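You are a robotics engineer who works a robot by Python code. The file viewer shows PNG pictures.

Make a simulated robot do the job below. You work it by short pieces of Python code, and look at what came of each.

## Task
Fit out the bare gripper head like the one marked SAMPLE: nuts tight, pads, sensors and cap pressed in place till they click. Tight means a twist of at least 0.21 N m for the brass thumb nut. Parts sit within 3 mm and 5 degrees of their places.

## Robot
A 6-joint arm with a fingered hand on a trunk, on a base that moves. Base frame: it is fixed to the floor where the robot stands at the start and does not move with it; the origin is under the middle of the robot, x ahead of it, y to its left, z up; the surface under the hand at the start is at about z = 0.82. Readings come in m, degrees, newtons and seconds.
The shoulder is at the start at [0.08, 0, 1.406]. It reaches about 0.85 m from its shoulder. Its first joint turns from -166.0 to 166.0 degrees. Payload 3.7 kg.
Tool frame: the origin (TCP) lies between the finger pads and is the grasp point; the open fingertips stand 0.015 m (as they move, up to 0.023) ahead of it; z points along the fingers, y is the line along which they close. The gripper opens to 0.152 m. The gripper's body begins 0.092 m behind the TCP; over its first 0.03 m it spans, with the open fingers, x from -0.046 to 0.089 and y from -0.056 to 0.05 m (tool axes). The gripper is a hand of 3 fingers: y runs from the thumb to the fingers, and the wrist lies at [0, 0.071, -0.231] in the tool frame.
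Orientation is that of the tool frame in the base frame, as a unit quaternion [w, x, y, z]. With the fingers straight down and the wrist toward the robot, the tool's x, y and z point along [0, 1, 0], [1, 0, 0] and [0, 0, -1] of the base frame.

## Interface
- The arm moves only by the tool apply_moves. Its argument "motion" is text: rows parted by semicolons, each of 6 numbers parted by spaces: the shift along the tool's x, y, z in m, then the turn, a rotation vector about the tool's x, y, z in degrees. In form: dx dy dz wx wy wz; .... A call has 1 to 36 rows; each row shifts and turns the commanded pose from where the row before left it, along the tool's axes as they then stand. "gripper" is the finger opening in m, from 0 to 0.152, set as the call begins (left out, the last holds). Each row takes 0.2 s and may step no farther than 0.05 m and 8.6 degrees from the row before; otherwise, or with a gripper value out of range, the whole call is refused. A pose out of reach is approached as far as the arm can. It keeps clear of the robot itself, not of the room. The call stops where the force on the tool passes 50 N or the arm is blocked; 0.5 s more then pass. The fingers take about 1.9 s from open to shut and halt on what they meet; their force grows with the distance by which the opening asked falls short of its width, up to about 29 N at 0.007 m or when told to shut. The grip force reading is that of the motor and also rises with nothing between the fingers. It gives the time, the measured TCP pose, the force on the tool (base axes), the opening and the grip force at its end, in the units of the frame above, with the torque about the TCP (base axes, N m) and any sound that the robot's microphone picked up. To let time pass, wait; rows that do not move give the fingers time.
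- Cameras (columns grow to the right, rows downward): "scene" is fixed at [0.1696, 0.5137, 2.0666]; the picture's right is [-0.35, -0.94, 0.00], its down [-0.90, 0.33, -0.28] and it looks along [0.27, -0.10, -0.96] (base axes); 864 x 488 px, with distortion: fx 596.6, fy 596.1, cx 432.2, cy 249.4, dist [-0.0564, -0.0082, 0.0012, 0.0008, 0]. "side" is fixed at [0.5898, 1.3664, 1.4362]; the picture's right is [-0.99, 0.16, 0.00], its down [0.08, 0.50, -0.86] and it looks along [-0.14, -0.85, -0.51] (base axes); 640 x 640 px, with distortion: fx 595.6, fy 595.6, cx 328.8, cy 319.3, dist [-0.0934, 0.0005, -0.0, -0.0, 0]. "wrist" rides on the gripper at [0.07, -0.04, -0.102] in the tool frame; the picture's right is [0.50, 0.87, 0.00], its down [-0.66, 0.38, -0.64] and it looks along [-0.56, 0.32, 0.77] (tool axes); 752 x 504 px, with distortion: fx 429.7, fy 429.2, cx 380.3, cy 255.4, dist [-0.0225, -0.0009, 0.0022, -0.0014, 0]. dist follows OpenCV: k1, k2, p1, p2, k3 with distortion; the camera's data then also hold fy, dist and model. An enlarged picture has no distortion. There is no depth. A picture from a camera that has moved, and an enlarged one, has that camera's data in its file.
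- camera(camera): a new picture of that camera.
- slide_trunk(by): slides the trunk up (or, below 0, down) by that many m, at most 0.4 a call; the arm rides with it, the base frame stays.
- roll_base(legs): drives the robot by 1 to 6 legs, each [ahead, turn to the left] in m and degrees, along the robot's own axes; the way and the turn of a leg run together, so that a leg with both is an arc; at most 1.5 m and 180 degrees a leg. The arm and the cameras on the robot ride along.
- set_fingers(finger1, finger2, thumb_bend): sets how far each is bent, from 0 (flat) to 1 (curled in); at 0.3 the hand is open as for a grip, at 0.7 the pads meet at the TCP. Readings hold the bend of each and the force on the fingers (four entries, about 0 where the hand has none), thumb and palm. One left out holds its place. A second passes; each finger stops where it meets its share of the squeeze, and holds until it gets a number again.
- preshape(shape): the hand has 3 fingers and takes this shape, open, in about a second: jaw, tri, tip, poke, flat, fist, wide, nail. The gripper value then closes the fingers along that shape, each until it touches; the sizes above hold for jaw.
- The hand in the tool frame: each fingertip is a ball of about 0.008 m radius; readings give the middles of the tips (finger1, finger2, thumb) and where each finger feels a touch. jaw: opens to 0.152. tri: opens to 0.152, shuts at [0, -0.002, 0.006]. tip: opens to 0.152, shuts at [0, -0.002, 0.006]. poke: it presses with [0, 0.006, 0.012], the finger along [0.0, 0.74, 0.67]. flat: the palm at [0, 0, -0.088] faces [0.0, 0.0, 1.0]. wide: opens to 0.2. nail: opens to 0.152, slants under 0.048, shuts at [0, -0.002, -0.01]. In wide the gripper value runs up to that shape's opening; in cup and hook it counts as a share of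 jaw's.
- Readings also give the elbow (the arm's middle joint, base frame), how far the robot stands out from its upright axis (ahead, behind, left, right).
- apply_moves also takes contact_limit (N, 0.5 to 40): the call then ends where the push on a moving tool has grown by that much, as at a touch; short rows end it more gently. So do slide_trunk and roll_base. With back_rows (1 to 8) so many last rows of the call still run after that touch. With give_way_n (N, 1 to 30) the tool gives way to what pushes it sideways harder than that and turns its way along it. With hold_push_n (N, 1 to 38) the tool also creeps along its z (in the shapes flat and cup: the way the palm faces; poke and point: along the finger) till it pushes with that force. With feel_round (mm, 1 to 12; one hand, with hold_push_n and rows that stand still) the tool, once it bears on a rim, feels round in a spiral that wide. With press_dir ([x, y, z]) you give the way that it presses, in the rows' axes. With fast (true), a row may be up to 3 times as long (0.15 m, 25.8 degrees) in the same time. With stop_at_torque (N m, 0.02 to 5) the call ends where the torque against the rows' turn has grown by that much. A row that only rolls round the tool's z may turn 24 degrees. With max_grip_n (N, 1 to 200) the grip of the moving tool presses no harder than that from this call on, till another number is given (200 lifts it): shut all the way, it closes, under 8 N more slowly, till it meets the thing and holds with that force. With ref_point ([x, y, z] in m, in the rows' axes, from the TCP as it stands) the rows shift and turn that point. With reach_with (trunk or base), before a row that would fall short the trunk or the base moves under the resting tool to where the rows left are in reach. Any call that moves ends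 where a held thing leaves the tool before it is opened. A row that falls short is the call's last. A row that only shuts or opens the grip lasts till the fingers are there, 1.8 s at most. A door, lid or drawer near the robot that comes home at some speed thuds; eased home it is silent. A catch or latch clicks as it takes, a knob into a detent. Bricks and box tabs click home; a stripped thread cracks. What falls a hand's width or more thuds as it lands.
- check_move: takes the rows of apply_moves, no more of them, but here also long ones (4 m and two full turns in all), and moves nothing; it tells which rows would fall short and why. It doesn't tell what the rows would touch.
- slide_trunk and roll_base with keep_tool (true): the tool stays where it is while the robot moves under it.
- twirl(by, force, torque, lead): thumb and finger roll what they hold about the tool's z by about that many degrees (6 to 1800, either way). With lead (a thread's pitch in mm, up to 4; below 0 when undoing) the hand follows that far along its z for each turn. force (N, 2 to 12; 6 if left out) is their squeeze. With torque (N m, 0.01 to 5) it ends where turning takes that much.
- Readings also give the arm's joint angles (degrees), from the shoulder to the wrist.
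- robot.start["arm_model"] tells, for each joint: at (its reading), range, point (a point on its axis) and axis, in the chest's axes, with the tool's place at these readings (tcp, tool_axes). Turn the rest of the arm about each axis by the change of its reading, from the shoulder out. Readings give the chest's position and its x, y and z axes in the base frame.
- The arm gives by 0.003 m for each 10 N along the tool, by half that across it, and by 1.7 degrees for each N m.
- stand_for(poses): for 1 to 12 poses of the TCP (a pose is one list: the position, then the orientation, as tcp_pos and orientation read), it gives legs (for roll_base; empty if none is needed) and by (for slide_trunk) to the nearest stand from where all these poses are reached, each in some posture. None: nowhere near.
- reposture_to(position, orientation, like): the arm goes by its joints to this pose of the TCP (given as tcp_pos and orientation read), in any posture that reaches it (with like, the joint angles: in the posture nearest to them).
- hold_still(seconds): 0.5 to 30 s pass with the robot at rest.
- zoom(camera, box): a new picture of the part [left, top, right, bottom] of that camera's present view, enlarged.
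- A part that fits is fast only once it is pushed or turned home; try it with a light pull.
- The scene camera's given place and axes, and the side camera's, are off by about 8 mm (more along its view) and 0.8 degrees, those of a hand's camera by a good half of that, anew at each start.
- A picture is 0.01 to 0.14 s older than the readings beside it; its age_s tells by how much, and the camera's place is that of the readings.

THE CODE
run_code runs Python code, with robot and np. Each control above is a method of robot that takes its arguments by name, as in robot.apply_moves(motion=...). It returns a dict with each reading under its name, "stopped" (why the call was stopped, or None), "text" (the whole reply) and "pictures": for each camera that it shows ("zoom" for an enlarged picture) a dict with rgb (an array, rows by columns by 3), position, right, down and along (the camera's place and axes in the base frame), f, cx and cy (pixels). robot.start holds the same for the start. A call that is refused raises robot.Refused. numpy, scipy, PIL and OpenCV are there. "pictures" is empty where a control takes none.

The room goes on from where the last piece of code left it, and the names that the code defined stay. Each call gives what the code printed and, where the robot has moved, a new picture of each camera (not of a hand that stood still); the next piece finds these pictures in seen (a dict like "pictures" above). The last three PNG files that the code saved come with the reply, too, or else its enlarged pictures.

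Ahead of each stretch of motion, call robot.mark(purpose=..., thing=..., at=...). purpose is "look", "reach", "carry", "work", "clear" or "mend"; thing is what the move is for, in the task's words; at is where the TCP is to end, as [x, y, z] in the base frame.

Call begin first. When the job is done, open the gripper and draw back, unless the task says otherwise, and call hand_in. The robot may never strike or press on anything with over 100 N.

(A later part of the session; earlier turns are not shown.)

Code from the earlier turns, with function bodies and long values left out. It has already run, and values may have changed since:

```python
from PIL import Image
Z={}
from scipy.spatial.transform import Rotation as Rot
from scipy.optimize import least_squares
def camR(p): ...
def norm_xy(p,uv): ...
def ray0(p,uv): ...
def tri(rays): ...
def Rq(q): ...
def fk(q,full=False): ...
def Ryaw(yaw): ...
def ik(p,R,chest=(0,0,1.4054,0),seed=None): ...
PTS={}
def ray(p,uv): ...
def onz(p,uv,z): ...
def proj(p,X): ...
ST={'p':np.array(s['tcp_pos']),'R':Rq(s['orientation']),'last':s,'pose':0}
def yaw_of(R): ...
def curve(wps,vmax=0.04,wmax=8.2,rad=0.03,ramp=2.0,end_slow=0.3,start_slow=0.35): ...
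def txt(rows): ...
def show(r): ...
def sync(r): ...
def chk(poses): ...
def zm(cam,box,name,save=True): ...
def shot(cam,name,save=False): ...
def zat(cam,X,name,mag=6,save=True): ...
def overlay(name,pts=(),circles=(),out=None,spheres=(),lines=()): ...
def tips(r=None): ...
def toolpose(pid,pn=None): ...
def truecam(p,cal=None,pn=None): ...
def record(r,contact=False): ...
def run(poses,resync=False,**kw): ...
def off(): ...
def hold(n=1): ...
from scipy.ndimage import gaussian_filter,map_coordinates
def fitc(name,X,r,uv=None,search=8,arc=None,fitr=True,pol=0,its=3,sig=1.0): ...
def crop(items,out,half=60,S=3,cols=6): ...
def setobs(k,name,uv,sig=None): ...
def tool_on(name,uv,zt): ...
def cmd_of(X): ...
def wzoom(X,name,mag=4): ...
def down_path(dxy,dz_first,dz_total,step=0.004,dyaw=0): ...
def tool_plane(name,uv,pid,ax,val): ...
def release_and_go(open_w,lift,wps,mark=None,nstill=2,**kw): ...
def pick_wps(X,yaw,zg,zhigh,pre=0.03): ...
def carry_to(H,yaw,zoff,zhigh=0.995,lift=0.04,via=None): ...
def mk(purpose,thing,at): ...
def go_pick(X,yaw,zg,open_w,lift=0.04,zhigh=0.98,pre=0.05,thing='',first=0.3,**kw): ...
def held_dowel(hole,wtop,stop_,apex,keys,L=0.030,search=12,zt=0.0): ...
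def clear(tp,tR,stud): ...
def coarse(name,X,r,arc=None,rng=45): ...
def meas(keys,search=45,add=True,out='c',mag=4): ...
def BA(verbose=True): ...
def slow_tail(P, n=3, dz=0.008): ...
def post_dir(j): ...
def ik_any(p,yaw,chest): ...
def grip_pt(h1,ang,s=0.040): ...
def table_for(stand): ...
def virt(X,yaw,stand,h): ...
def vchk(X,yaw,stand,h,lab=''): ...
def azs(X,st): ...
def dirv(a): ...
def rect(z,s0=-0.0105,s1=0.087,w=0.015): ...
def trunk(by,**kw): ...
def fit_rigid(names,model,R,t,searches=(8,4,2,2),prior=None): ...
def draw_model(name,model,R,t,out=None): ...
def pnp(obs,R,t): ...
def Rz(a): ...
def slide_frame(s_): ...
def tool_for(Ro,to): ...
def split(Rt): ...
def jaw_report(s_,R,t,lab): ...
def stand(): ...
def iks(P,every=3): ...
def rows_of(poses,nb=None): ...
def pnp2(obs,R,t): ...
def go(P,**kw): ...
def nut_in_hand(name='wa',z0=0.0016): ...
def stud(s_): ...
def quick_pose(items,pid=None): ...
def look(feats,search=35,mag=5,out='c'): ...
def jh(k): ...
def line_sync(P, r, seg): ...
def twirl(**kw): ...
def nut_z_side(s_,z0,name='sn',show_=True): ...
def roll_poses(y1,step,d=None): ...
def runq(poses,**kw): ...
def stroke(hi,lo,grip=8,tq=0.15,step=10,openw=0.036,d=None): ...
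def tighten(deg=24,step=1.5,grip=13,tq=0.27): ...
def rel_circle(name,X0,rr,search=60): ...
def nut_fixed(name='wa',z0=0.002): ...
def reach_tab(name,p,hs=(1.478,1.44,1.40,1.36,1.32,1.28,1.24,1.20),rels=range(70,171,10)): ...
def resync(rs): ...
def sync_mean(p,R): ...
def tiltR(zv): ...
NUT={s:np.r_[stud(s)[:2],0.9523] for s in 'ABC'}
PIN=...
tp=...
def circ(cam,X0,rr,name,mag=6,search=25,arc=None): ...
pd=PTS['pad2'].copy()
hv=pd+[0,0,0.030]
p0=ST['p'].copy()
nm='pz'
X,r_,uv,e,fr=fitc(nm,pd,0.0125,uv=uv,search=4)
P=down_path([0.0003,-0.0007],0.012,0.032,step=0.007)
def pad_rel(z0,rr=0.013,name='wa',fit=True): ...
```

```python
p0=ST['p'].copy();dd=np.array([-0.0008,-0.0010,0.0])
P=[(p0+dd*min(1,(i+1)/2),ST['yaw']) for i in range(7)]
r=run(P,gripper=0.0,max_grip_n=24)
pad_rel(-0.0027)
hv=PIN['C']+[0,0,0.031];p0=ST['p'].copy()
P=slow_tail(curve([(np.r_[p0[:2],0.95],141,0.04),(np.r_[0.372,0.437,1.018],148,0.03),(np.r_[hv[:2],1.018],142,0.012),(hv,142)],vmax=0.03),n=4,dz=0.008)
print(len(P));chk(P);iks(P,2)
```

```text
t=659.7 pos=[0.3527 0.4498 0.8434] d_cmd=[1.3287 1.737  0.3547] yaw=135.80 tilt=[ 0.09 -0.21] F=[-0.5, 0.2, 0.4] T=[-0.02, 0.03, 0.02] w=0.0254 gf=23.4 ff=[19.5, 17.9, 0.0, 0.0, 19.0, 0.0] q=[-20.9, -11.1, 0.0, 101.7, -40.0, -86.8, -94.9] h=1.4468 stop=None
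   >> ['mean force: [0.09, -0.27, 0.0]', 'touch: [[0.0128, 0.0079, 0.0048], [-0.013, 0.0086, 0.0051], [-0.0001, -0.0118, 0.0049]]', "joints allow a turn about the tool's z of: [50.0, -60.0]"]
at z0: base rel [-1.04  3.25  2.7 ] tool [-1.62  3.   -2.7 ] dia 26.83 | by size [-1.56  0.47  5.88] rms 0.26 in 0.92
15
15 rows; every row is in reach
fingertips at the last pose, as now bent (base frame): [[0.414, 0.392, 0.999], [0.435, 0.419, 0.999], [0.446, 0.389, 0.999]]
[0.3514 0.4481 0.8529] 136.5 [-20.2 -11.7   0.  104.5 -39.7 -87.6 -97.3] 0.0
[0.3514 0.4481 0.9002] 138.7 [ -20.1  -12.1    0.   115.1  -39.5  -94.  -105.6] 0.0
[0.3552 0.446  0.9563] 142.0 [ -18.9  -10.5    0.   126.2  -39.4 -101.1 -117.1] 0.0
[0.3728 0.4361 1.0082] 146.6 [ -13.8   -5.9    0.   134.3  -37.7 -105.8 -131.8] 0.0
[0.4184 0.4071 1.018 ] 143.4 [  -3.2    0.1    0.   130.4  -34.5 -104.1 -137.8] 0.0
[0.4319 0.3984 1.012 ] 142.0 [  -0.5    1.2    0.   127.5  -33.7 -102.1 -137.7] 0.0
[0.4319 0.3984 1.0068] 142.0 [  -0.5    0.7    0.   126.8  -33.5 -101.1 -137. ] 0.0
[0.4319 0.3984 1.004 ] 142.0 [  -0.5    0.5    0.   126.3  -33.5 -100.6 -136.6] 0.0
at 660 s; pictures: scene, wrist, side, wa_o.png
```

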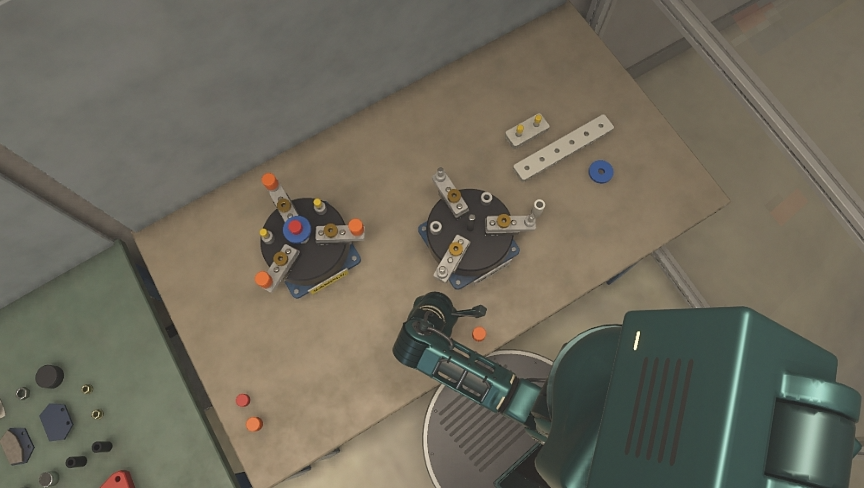

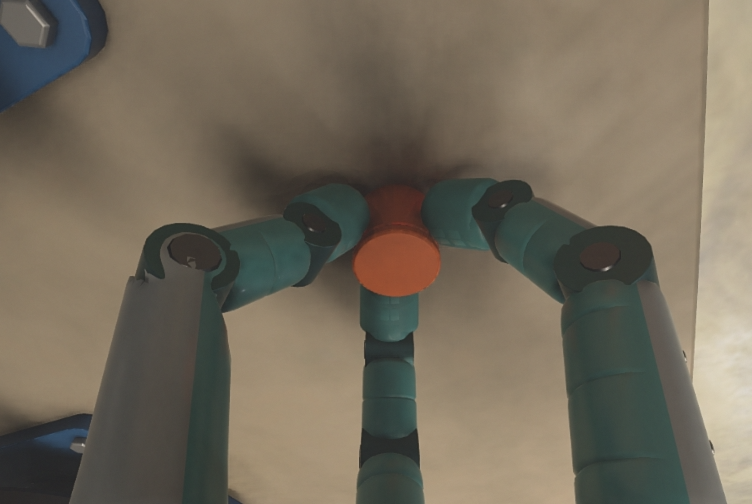

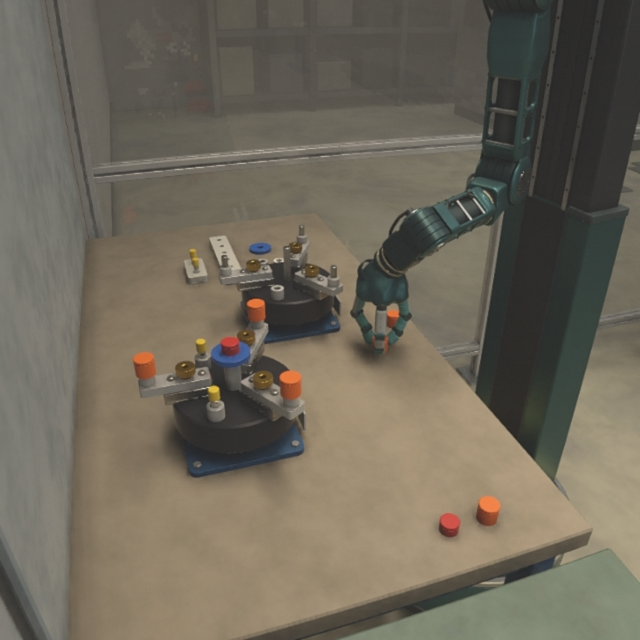

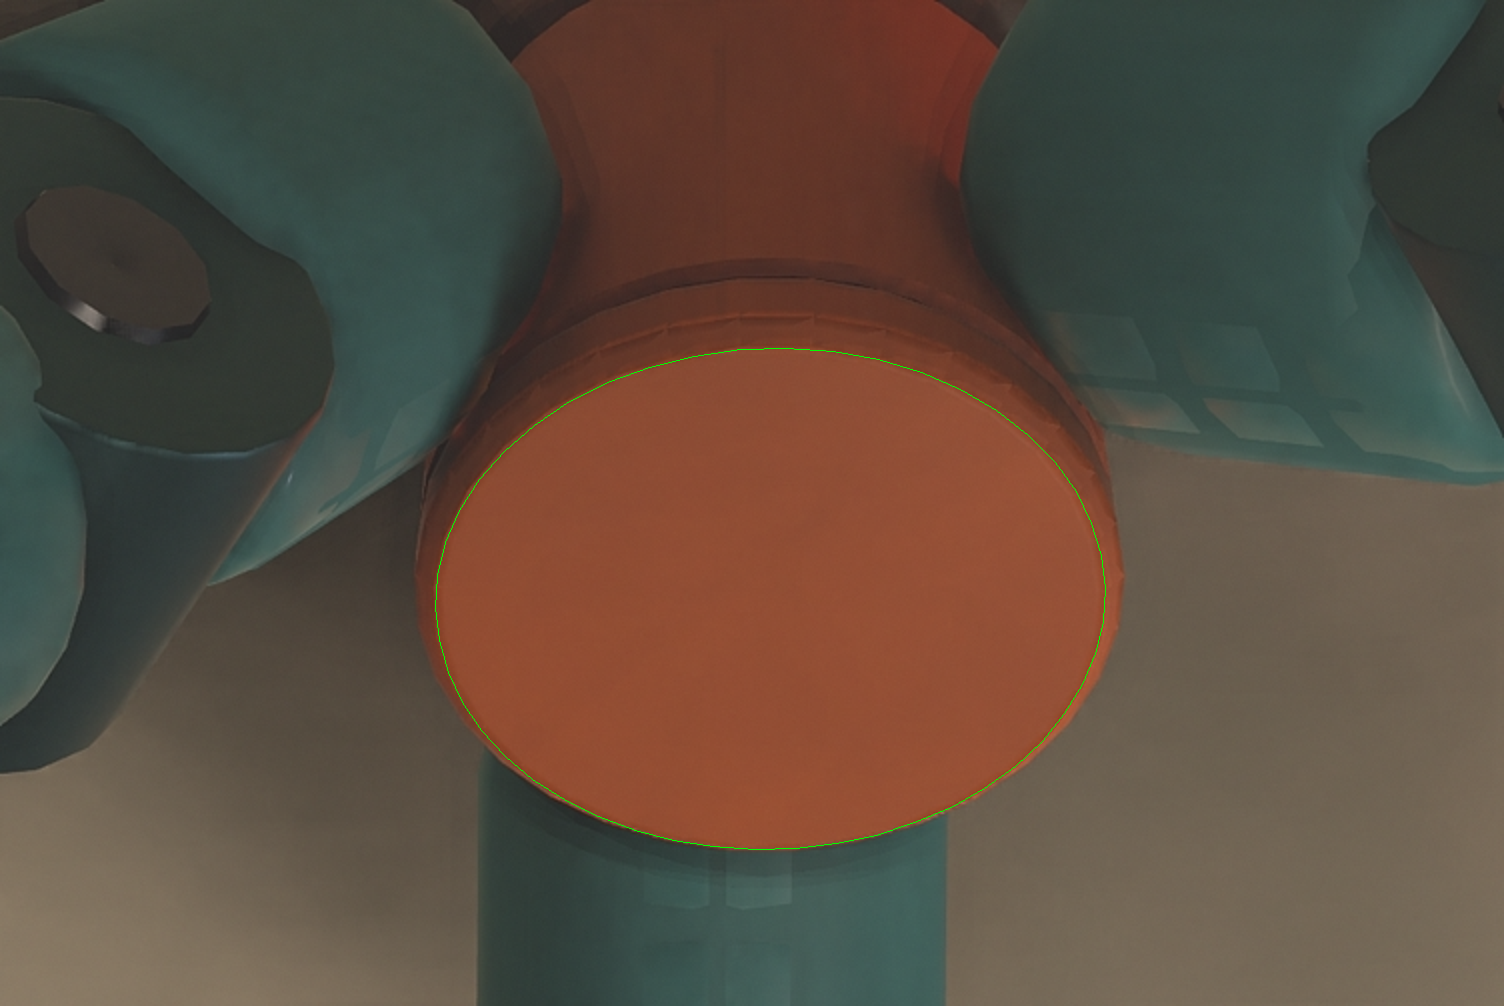

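```python
mk('carry','orange pad 2',hv)
r=go(P)
pad_rel(-0.004)
zat('side',PIN['C']+[0,0,0.015],'sz',6)
```

```text
t=663.0 pos=[0.4327 0.3991 1.0047] d_cmd=[0.8023 0.7258 0.7   ] yaw=141.69 tilt=[0.41 0.2 ] F=[-0.8, 0.3, -0.4] T=[0.02, 0.01, 0.01] w=0.0253 gf=23.7 ff=[20.8, 20.0, 0.0, 0.1, 20.4, 0.1] q=[-1.0, 0.3, 0.0, 126.6, -33.8, -100.6, -135.9] h=1.4468 stop=None
   >> ['touch: [[0.013, 0.0081, 0.0049], [-0.0123, 0.0081, 0.0059], [-0.0001, -0.0122, 0.0045]]', "joints allow a turn about the tool's z of: [20.0, -40.0]"]
at z0: base rel [-1.49  2.14  4.  ] tool [-0.77  2.49 -4.  ] dia 26.63 | by size [-1.66  0.01  6.39] rms 0.43 in 0.94
at 663 s; pictures: scene, wrist, side, wa_o.png, sz.png
```

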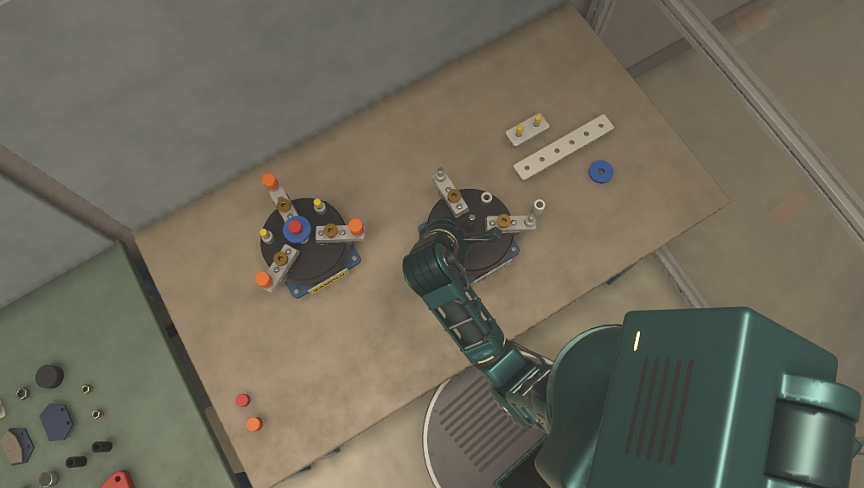

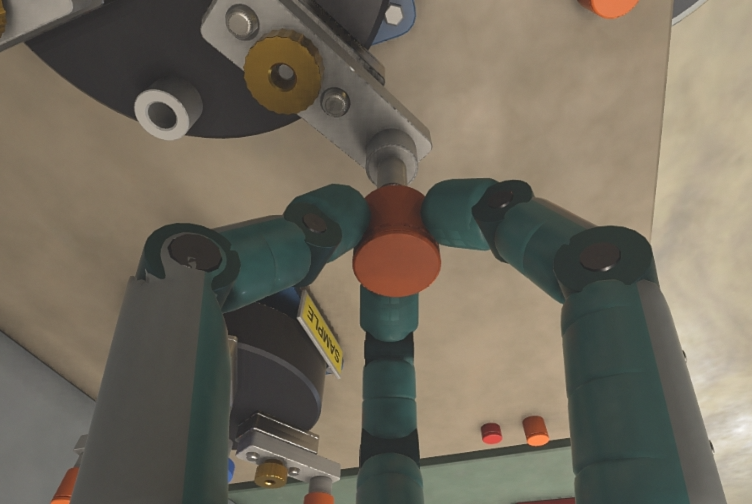

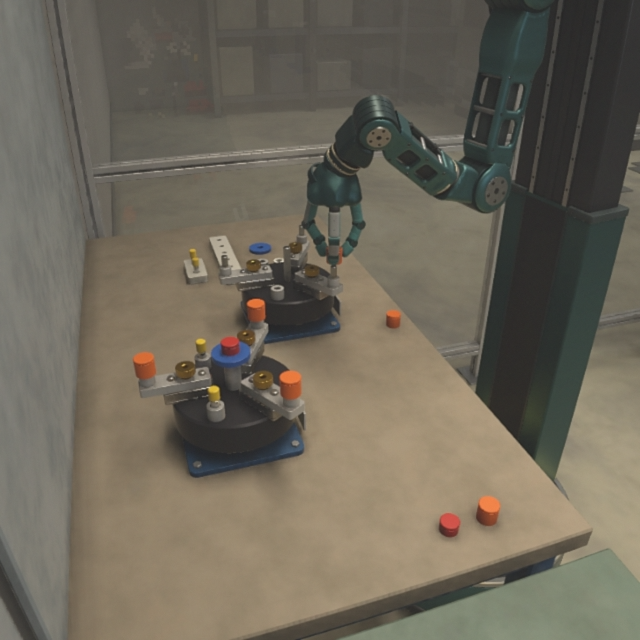

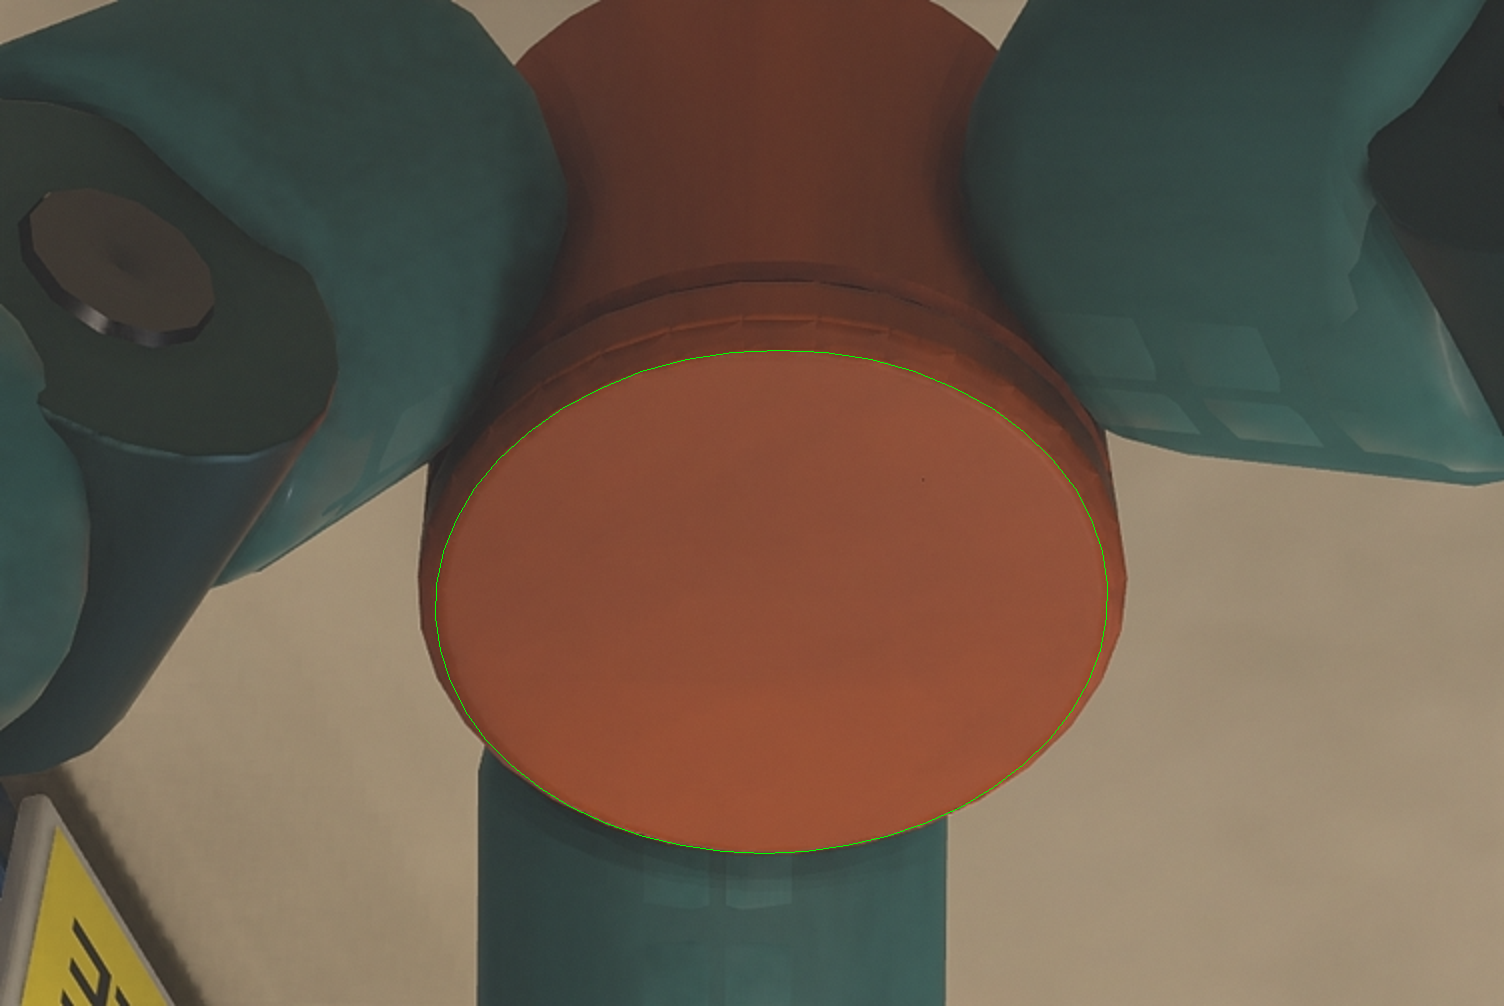

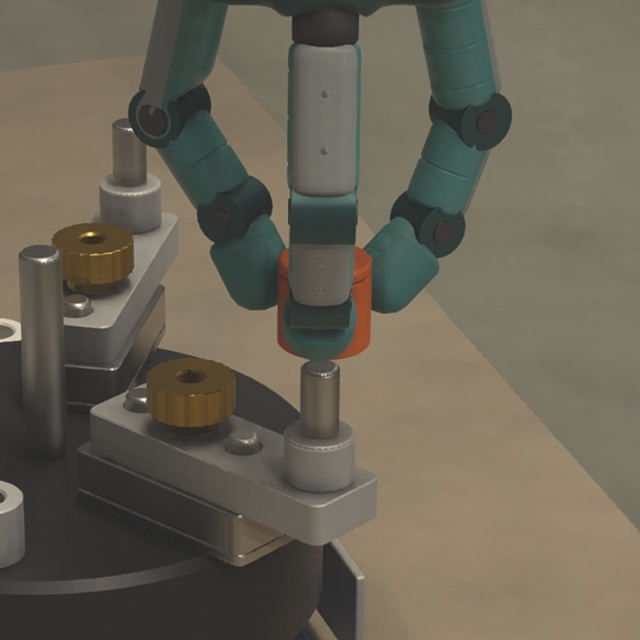

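```python
import cv2
from scipy.spatial import ConvexHull
def colour(rgb,kind):
    R_,G_,B_=[gaussian_filter(rgb[:,:,i].astype(float),0.7) for i in range(3)]
    if kind=='orange': return (R_-G_)/(R_+G_+20),0.17
    if kind=='red': return (R_-G_)/(R_+G_+20),0.2
    if kind=='yellow': return (np.minimum(R_,G_*1.15)-B_)/(R_+B_+20),0.33
    if kind=='blue': return (B_-np.maximum(R_,G_))/(R_+B_+20),0.1
def outline(name,kind,near,step=3):
    s,th=colour(Z[name]['rgb'],kind);m=(s>th).astype(np.uint8)
    m=cv2.morphologyEx(m,cv2.MORPH_OPEN,np.ones((3,3),np.uint8))
    cs,_=cv2.findContours(m,cv2.RETR_EXTERNAL,cv2.CHAIN_APPROX_NONE)
    pts=np.vstack([c[:,0,:] for c in cs if len(c)>25]).astype(float)[::step]
    H,W=m.shape;pts=pts[(pts[:,0]>2)&(pts[:,0]<W-3)&(pts[:,1]>2)&(pts[:,1]<H-3)]
    gy,gx=np.gradient(gaussian_filter(s,1.2));g=np.c_[map_coordinates(gx,pts.T[::-1],order=1),map_coordinates(gy,pts.T[::-1],order=1)]
    n=-g/(np.linalg.norm(g,axis=1,keepdims=True)+1e-9)
    # sub-pixel edge: strongest colour step along the normal
    ts=np.arange(-2.5,3.01,0.25);im=[gaussian_filter(Z[name]['rgb'][:,:,i].astype(float),0.7) for i in range(3)]
    Q=pts[:,None,:]+ts[None,:,None]*n[:,None,:]
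    V=np.stack([map_coordinates(c,[Q[...,1],Q[...,0]],order=1) for c in im],-1);D=np.linalg.norm(V[:,4:]-V[:,:-4],axis=2)**4
    t=(D*ts[2:-2]).sum(1)/D.sum(1);pts=pts+t[:,None]*n
    return pts[sdist(near,pts).__abs__()<25]
def sdist(poly,pts):
    h=ConvexHull(poly);return (pts@h.equations[:,:2].T+h.equations[:,2]).max(1)
TT=np.radians(np.arange(0,360,5.0))
def cyl_pts(top,tilt,prof):
    Rr=Rot.from_rotvec([tilt[0],tilt[1],0]).as_matrix()
    return np.vstack([np.c_[r_*np.cos(TT),r_*np.sin(TT),-h+0*TT] for r_,h in prof])@Rr.T+top,Rr[:,2]
def prof_of(R_,H_,e=0.001): return [(R_-e,0),(R_-0.3*e,0.3*e),(R_,e),(R_,H_-0.6*e),(R_-0.6*e,H_)]
def cyl_fit(names,kind,top0,R_,H_,e=0.001,dims=False,stilt=0.05,sz=0.003,fixbottom=None,out='cf'):
    pts={n:outline(n,kind,proj(n,cyl_pts(top0,[0,0],prof_of(R_,H_,e))[0])) for n in names}
    def model(x): return cyl_pts(top0+x[:3]/1000,x[3:5]/100,prof_of(R_+x[5]/1000,H_+x[6]/1000,e))
    def f(x,sc):
        X,ax=model(x);rs=[]
        for n in names:
            d=sdist(proj(n,X),pts[n]);d=np.where(d<0,-sc*np.sqrt(1-np.exp(-(d/sc)**2)),sc*np.sqrt(np.log1p((d/sc)**2)));rs.append(d/2)
        rs.append(np.r_[x[2]/1000/sz,x[3:5]/100/stilt,x[5:7]/(3 if dims else 1e-3)])
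        if fixbottom is not None: rs.append([(top0[2]+x[2]/1000-H_-x[6]/1000-fixbottom)/1e-4])
        return np.concatenate(rs)
    x=np.zeros(7)
    for sc in (10,4,1.5): x=least_squares(f,x,args=(sc,),diff_step=None).x
    X,ax=model(x);top=top0+x[:3]/1000;ims=[]
    for n in names:
        im=Z[n]['rgb'].copy();pp=proj(n,X);h=ConvexHull(pp);d=sdist(pp,pts[n])
        cv2.polylines(im,[(pp[h.vertices]*16).astype(np.int32)],True,(0,255,0),1,cv2.LINE_AA,4)
        for q,dd in zip(pts[n],d): cv2.circle(im,(int(round(q[0])),int(round(q[1]))),1,(0,0,255) if abs(dd)<1.5 else (255,0,255),-1)
        lo=np.maximum(pp.min(0)-25,0).astype(int);hi=(pp.max(0)+25).astype(int);c=im[lo[1]:hi[1],lo[0]:hi[0]]
        ims.append(cv2.resize(c,(int(c.shape[1]*420/c.shape[0]),420)));print('  ',n,'inliers',int((abs(d)<1.5).sum()),'of',len(d))
    Image.fromarray(np.hstack(ims)).save(out+'.png')
    H2=H_+x[6]/1000
    print('top',top.round(4),'axis tilt',np.degrees(ax[:2]).round(2),'R,H',round(R_*1000+x[5],2),round(H2*1000,2))
    return top,ax,top-ax*H2
zat('side',PTS['pad3'],'a1',6,False);zat('scene',PTS['pad3'],'a2',6,False)
cyl_fit(['a1','a2'],'orange',PTS['pad3'],0.014,0.0255,dims=True,stilt=1e-4,out='cal')
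tp,tR=look([('S2',PTS['S2'],0.01147,None,0.3),('nutC',NUT['C'],0.00513,None,0.3),('Cin',jh('C_in'),0.00628,[(170,10)],0.4),('Cout',jh('C_out'),0.00628,[(170,10)],0.4)])
print(tp,np.degrees(tR[:2,2]))
zm('wrist',[278,160,504,312],'wb',False)
top,ax,bot=cyl_fit(['wb','sz'],'orange',tp+[-0.001,0.001,0.005],0.014,0.0255)
print('top-tcp',(top-tp)*1000,'bottom-pin',(bot-PIN['C'])*1000)
```

```text
a1 inliers 155 of 159
   a2 inliers 89 of 90
top [0.3004 0.8641 0.8463] axis tilt [-0. -0.] R,H 13.92 27.16
S2 d [-1.86 -1.24  0.  ] dia 22.77 in 0.93
nutC d [-1.13 -1.67  0.  ] dia 10.25 in 1.0
Cin d [-1.27 -1.03  0.  ] dia 12.56 in 1.0
Cout d [-1.18 -0.91  0.  ] dia 12.56 in 1.0
dev [0.74 0.95 0.72] [ 0.09 -0.29 -0.13] res [-0.2  0.   0.4  1.7 -0.1 -0.2 -0.2 -0.9]
[0.4326 0.3993 1.0047] [0.2913 0.0888]
   wb inliers 187 of 259
   sz inliers 46 of 146
top [0.4311 0.4002 1.0102] axis tilt [0.6  2.35] R,H 14.0 25.5
top-tcp [-1.5409  0.9016  5.5199] bottom-pin [-1.0653  0.8065 11.7592]
at 663 s; pictures: cal.png, c.png, cf.png
```

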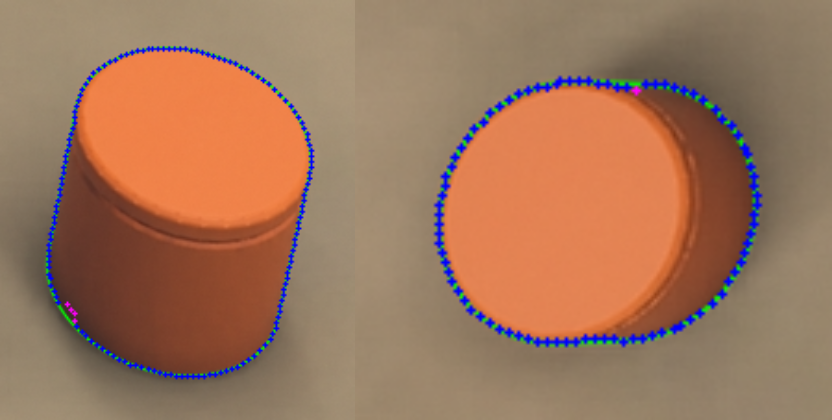

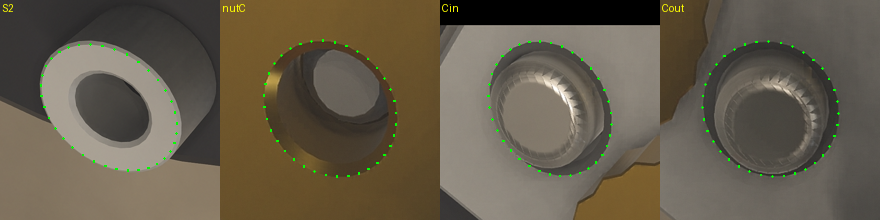

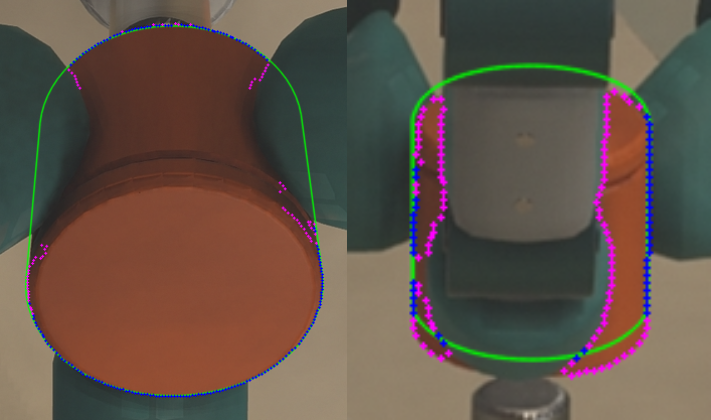

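```python
PR,PH=0.01395,0.0271
top,ax,bot=cyl_fit(['wb','sz'],'orange',tp+[-0.0015,0.0015,0.004],PR,PH,sz=0.001)
print('top-tcp',(top-tp)*1000,'bottom-pin',(bot-PIN['C'])*1000)
it=[]
circ('wrist',np.r_[PIN['C'][:2],0.9505],0.0105,'boss',search=20,arc=[(170,10)])
circ('side',PIN['C'],0.005,'sdC',search=8)
crop(it,'c')
```

```text
wb inliers 210 of 259
   sz inliers 75 of 146
top [0.431  0.4006 1.0094] axis tilt [-0.06 -0.64] R,H 13.95 27.1
top-tcp [-1.5895  1.2613  4.7029] bottom-pin [-0.8219  2.5114  9.3212]
boss d [ 0.18 -0.45  0.  ] dia 21.0 in 0.57
sdC d [ 0.22 -0.65  0.  ] dia 9.92 in 0.87
at 663 s; pictures: cf.png, c.png
```

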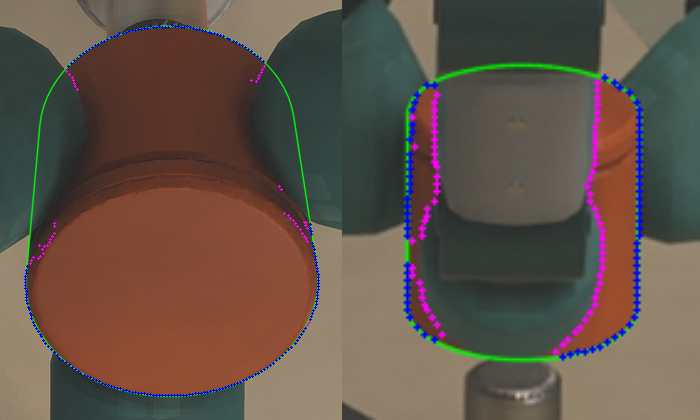

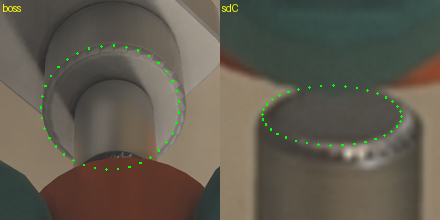

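```python
INH=tR.T@(top-tp);INA=tR.T@ax
P=down_path([0.0009,-0.0024],0.0065,0.0065,step=0.0022)
r=run(P)
tp,tR=look([('S2',PTS['S2'],0.01147,None,0.3),('nutC',NUT['C'],0.00513,None,0.3),('Cin',jh('C_in'),0.00628,[(170,10)],0.4),('Cout',jh('C_out'),0.00628,[(170,10)],0.4)])
zm('wrist',[278,160,504,312],'wb',False);zat('side',PIN['C']+[0,0,0.015],'sz',6,False)
top,ax,bot=cyl_fit(['wb','sz'],'orange',tp+tR@INH,PR,PH,sz=0.001)
print('top-tcp',(top-tp)*1000,'bottom-pin',(bot-PIN['C'])*1000)
```

```text
t=664.1 pos=[0.4344 0.397  0.9981] d_cmd=[1.6023 1.0258 0.6   ] yaw=141.69 tilt=[0.41 0.2 ] F=[0.2, 0.3, -0.1] T=[0.02, 0.0, 0.0] w=0.0254 gf=23.9 ff=[21.1, 20.2, 0.0, 0.0, 20.6, 0.1] q=[-0.5, -0.3, 0.0, 125.7, -33.5, -99.1, -135.3] h=1.4468 stop=None
   >> ['touch: [[0.0129, 0.0079, 0.0048], [-0.0124, 0.0073, 0.0053], [0.0002, -0.012, 0.005]]', "joints allow a turn about the tool's z of: [30.0, -40.0]"]
S2 d [-1.22 -1.57  0.  ] dia 22.8 in 0.94
nutC d [-0.58 -2.03  0.  ] dia 10.28 in 1.0
Cin d [-0.69 -1.42  0.  ] dia 12.56 in 1.0
Cout d [-0.67 -1.25  0.  ] dia 12.56 in 1.0
dev [0.4  1.38 0.52] [ 0.1  -0.23 -0.15] res [-0.2  0.1  0.6  1.6 -0.  -0.2 -0.2 -1. ]
   wb inliers 209 of 264
   sz inliers 75 of 143
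top [0.4316 0.3987 1.0027] axis tilt [-0.05 -0.62] R,H 13.95 27.1
top-tcp [-1.604   1.3003  4.6739] bottom-pin [-0.2818  0.5736  2.5944]
at 664 s; pictures: scene, wrist, side, c.png, cf.png
```

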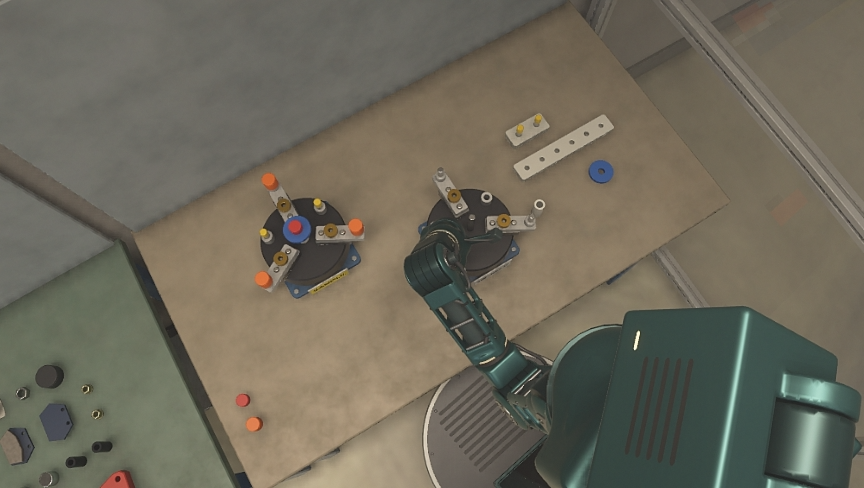

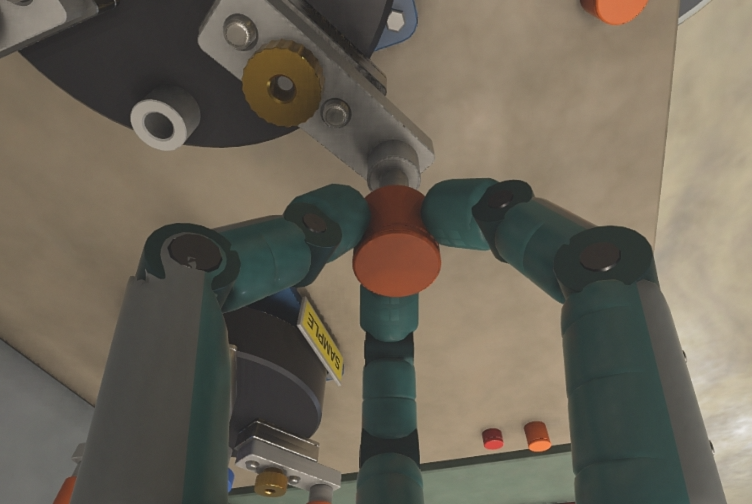

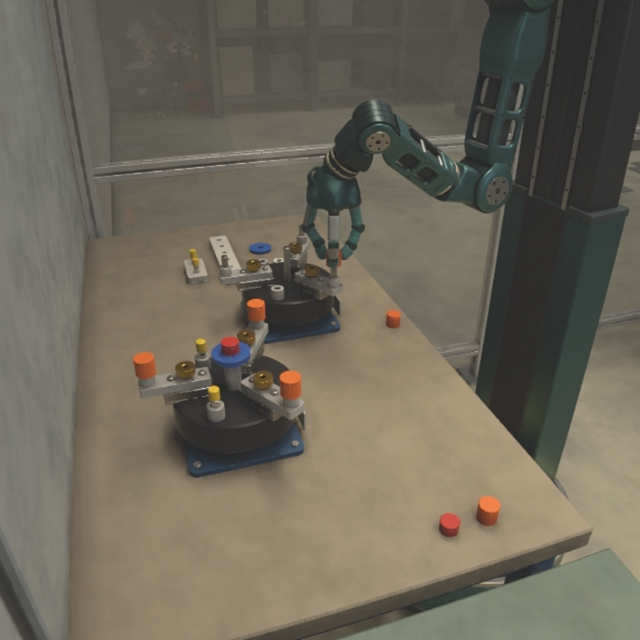

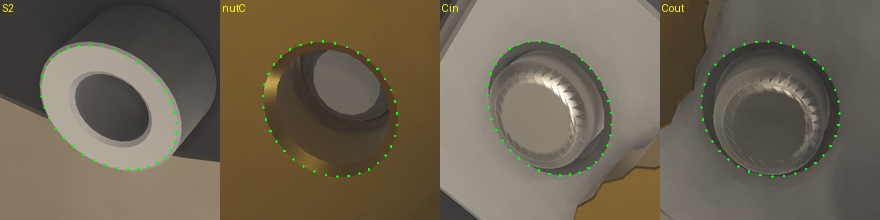

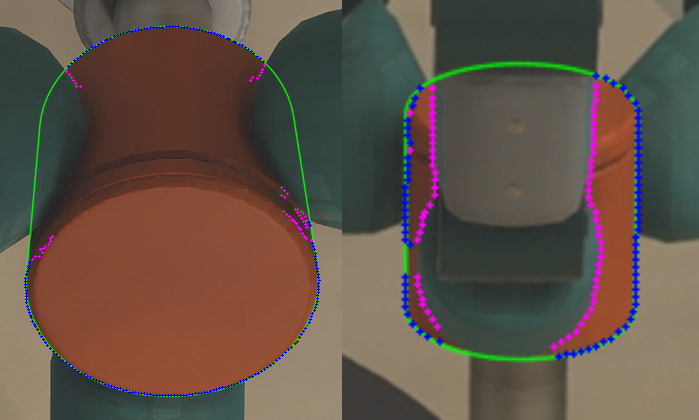

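```python
for s in 'ABC':
    zat('side',PTS['sm_pad'+s],'a1',6,False);zat('scene',PTS['sm_pad'+s],'a2',6,False)
    cyl_fit(['a1','a2'],'orange',PTS['sm_pad'+s],PR,PH,stilt=1e-4,out='cal')
seg=ST['seg']
P=down_path([0.0003,-0.00055],0.0018,0.0255,step=0.003)
mk('work','orange pad 2',np.r_[PIN['C'][:2],0.973])
r=run(P,contact_limit=6)
if r['stopped']: line_sync(P,r,seg);record(r)
def pad_state(s,feats):
    global tp,tR,top,ax,bot
    tp,tR=look(feats)
    zm('wrist',[278,160,504,312],'wb',False);zat('side',PIN[s]+[0,0,0.0],'sz',6,False)
    top,ax,bot=cyl_fit(['wb','sz'],'orange',tp+tR@INH,PR,PH,sz=0.002)
    print('tcp',tp,'top-tcp',(top-tp)*1000,'bottom-pin',(bot-PIN[s])*1000)
FC=[('S2',PTS['S2'],0.01147,None,0.3),('nutC',NUT['C'],0.00513,None,0.3),('Cin',jh('C_in'),0.00628,[(170,10)],0.4),('Cout',jh('C_out'),0.00628,[(170,10)],0.4)]
pad_state('C',FC)
```

```text
a1 inliers 152 of 152
   a2 inliers 91 of 91
top [0.7361 0.6595 0.9784] axis tilt [-0. -0.] R,H 13.95 27.1
   a1 inliers 135 of 135
   a2 inliers 92 of 92
top [0.5765 0.5264 0.9785] axis tilt [-0.  0.] R,H 13.95 27.1
   a1 inliers 161 of 162
   a2 inliers 93 of 93
top [0.541  0.7312 0.9785] axis tilt [-0.  0.] R,H 13.95 27.1
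t=666.4 pos=[0.434  0.3969 0.9738] d_cmd=[0.9023 1.4758 1.8   ] yaw=141.69 tilt=[0.46 0.1 ] F=[1.5, -0.7, 3.0] T=[-0.05, 0.01, -0.01] w=0.0254 gf=24.3 ff=[21.2, 21.2, 0.0, 0.0, 21.5, 0.0] q=[-0.5, -2.3, 0.0, 121.9, -33.1, -94.2, -132.1] h=1.4468 stop=None
   >> ['touch: [[0.0131, 0.0089, 0.0052], [-0.0126, 0.0079, 0.0062], [-0.0008, -0.0118, 0.0056]]', "joints allow a turn about the tool's z of: [30.0, -40.0]", 'heard: snap']
S2 d [-1.55 -1.88  0.  ] dia 22.64 in 0.92
nutC d [-0.43 -2.25  0.  ] dia 10.19 in 1.0
Cin d [-0.58 -1.44  0.  ] dia 12.56 in 0.98
Cout d [-0.41 -1.42  0.  ] dia 12.56 in 0.99
dev [0.03 1.35 1.33] [ 0.04 -0.29 -0.16] res [-0.2  0.1  0.7  1.4  0.  -0.4 -0.2 -1.2]
   wb inliers 204 of 256
   sz inliers 72 of 144
top [0.4316 0.3982 0.9782] axis tilt [0.07 0.  ] R,H 13.95 27.1
tcp [0.4331 0.3968 0.9733] top-tcp [-1.4909  1.4271  4.8707] bottom-pin [ -0.2896  -0.176  -21.9018]
at 666 s; pictures: scene, wrist, side, cal.png, c.png, cf.png
```

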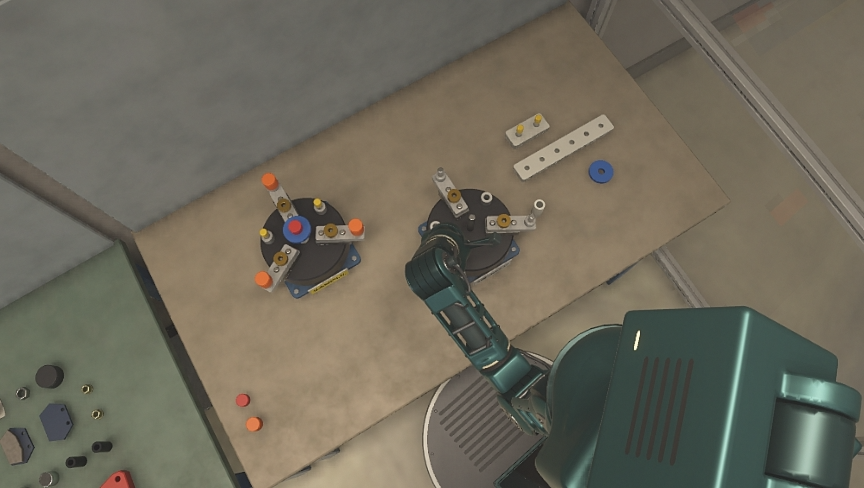

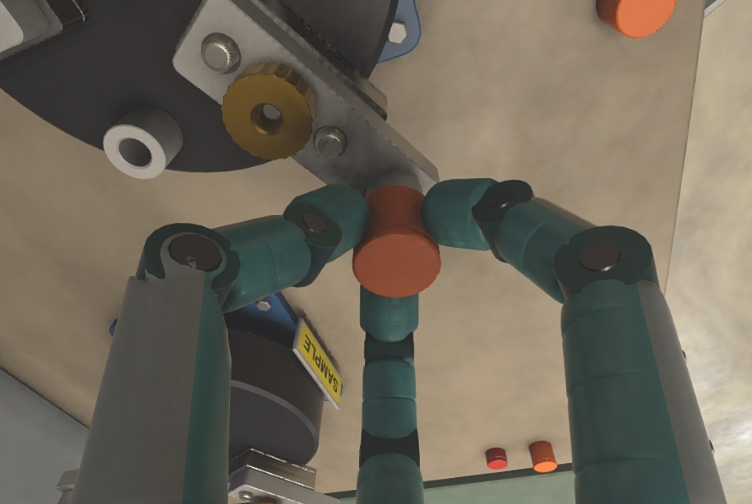

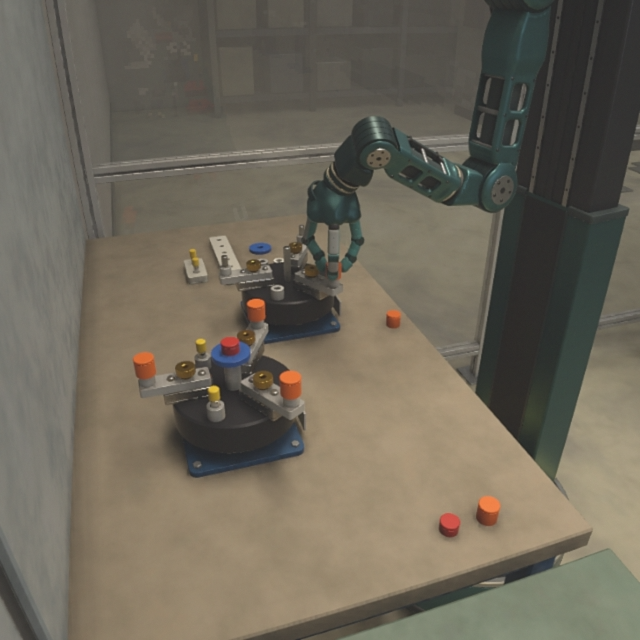

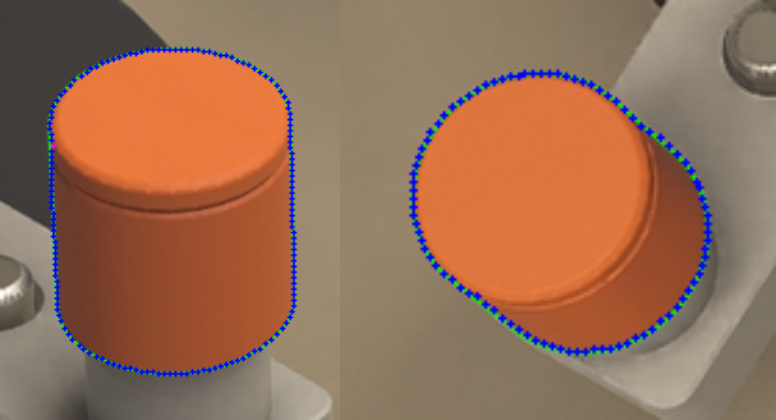

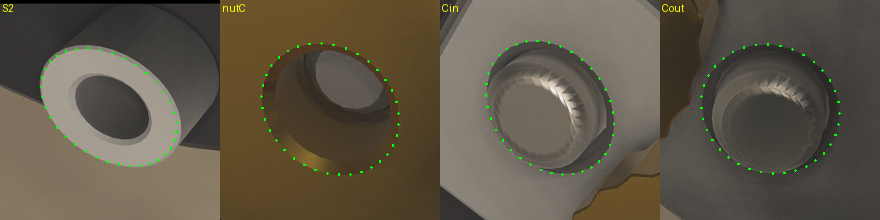

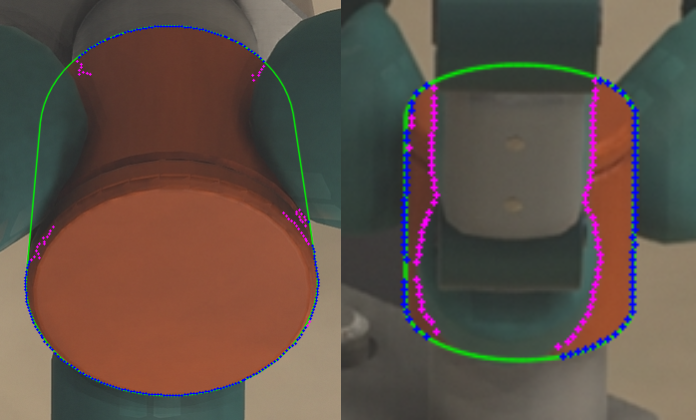

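```python
def light_pull(dz=0.0017):
    p0=ST['p'].copy()
    P=[(p0+[0,0,dz*x],ST['yaw']) for x in (0.5,1,1,1,1)]
    r=run(P);print('mean force',r.get('mean force'));return r
r=light_pull()
zat('side',PIN['C'],'sz',6,False)
cyl_fit(['sz'],'orange',top,PR,PH,sz=0.002,stilt=1e-3)
```

```text
t=667.9 pos=[0.434  0.3969 0.9739] d_cmd=[0.9023 1.4758 0.2   ] yaw=141.69 tilt=[0.31 0.15] F=[-0.6, 0.5, 1.0] T=[-0.04, 0.04, -0.01] w=0.0254 gf=24.1 ff=[21.5, 20.9, 0.1, 0.0, 21.0, 0.1] q=[-0.5, -2.2, 0.0, 121.8, -33.1, -94.3, -132.2] h=1.4468 stop=None
   >> ['mean force: [0.41, 0.08, 0.77]', 'touch: [[0.0127, 0.008, 0.0044], [-0.0128, 0.0084, 0.0046], [-0.0008, -0.0122, 0.0053]]', "joints allow a turn about the tool's z of: [30.0, -40.0]"]
mean force [0.41, 0.08, 0.77]
   sz inliers 72 of 142
top [0.4315 0.3973 0.9779] axis tilt [-0.  0.] R,H 13.95 27.1
at 668 s; pictures: scene, wrist, side, cf.png
```

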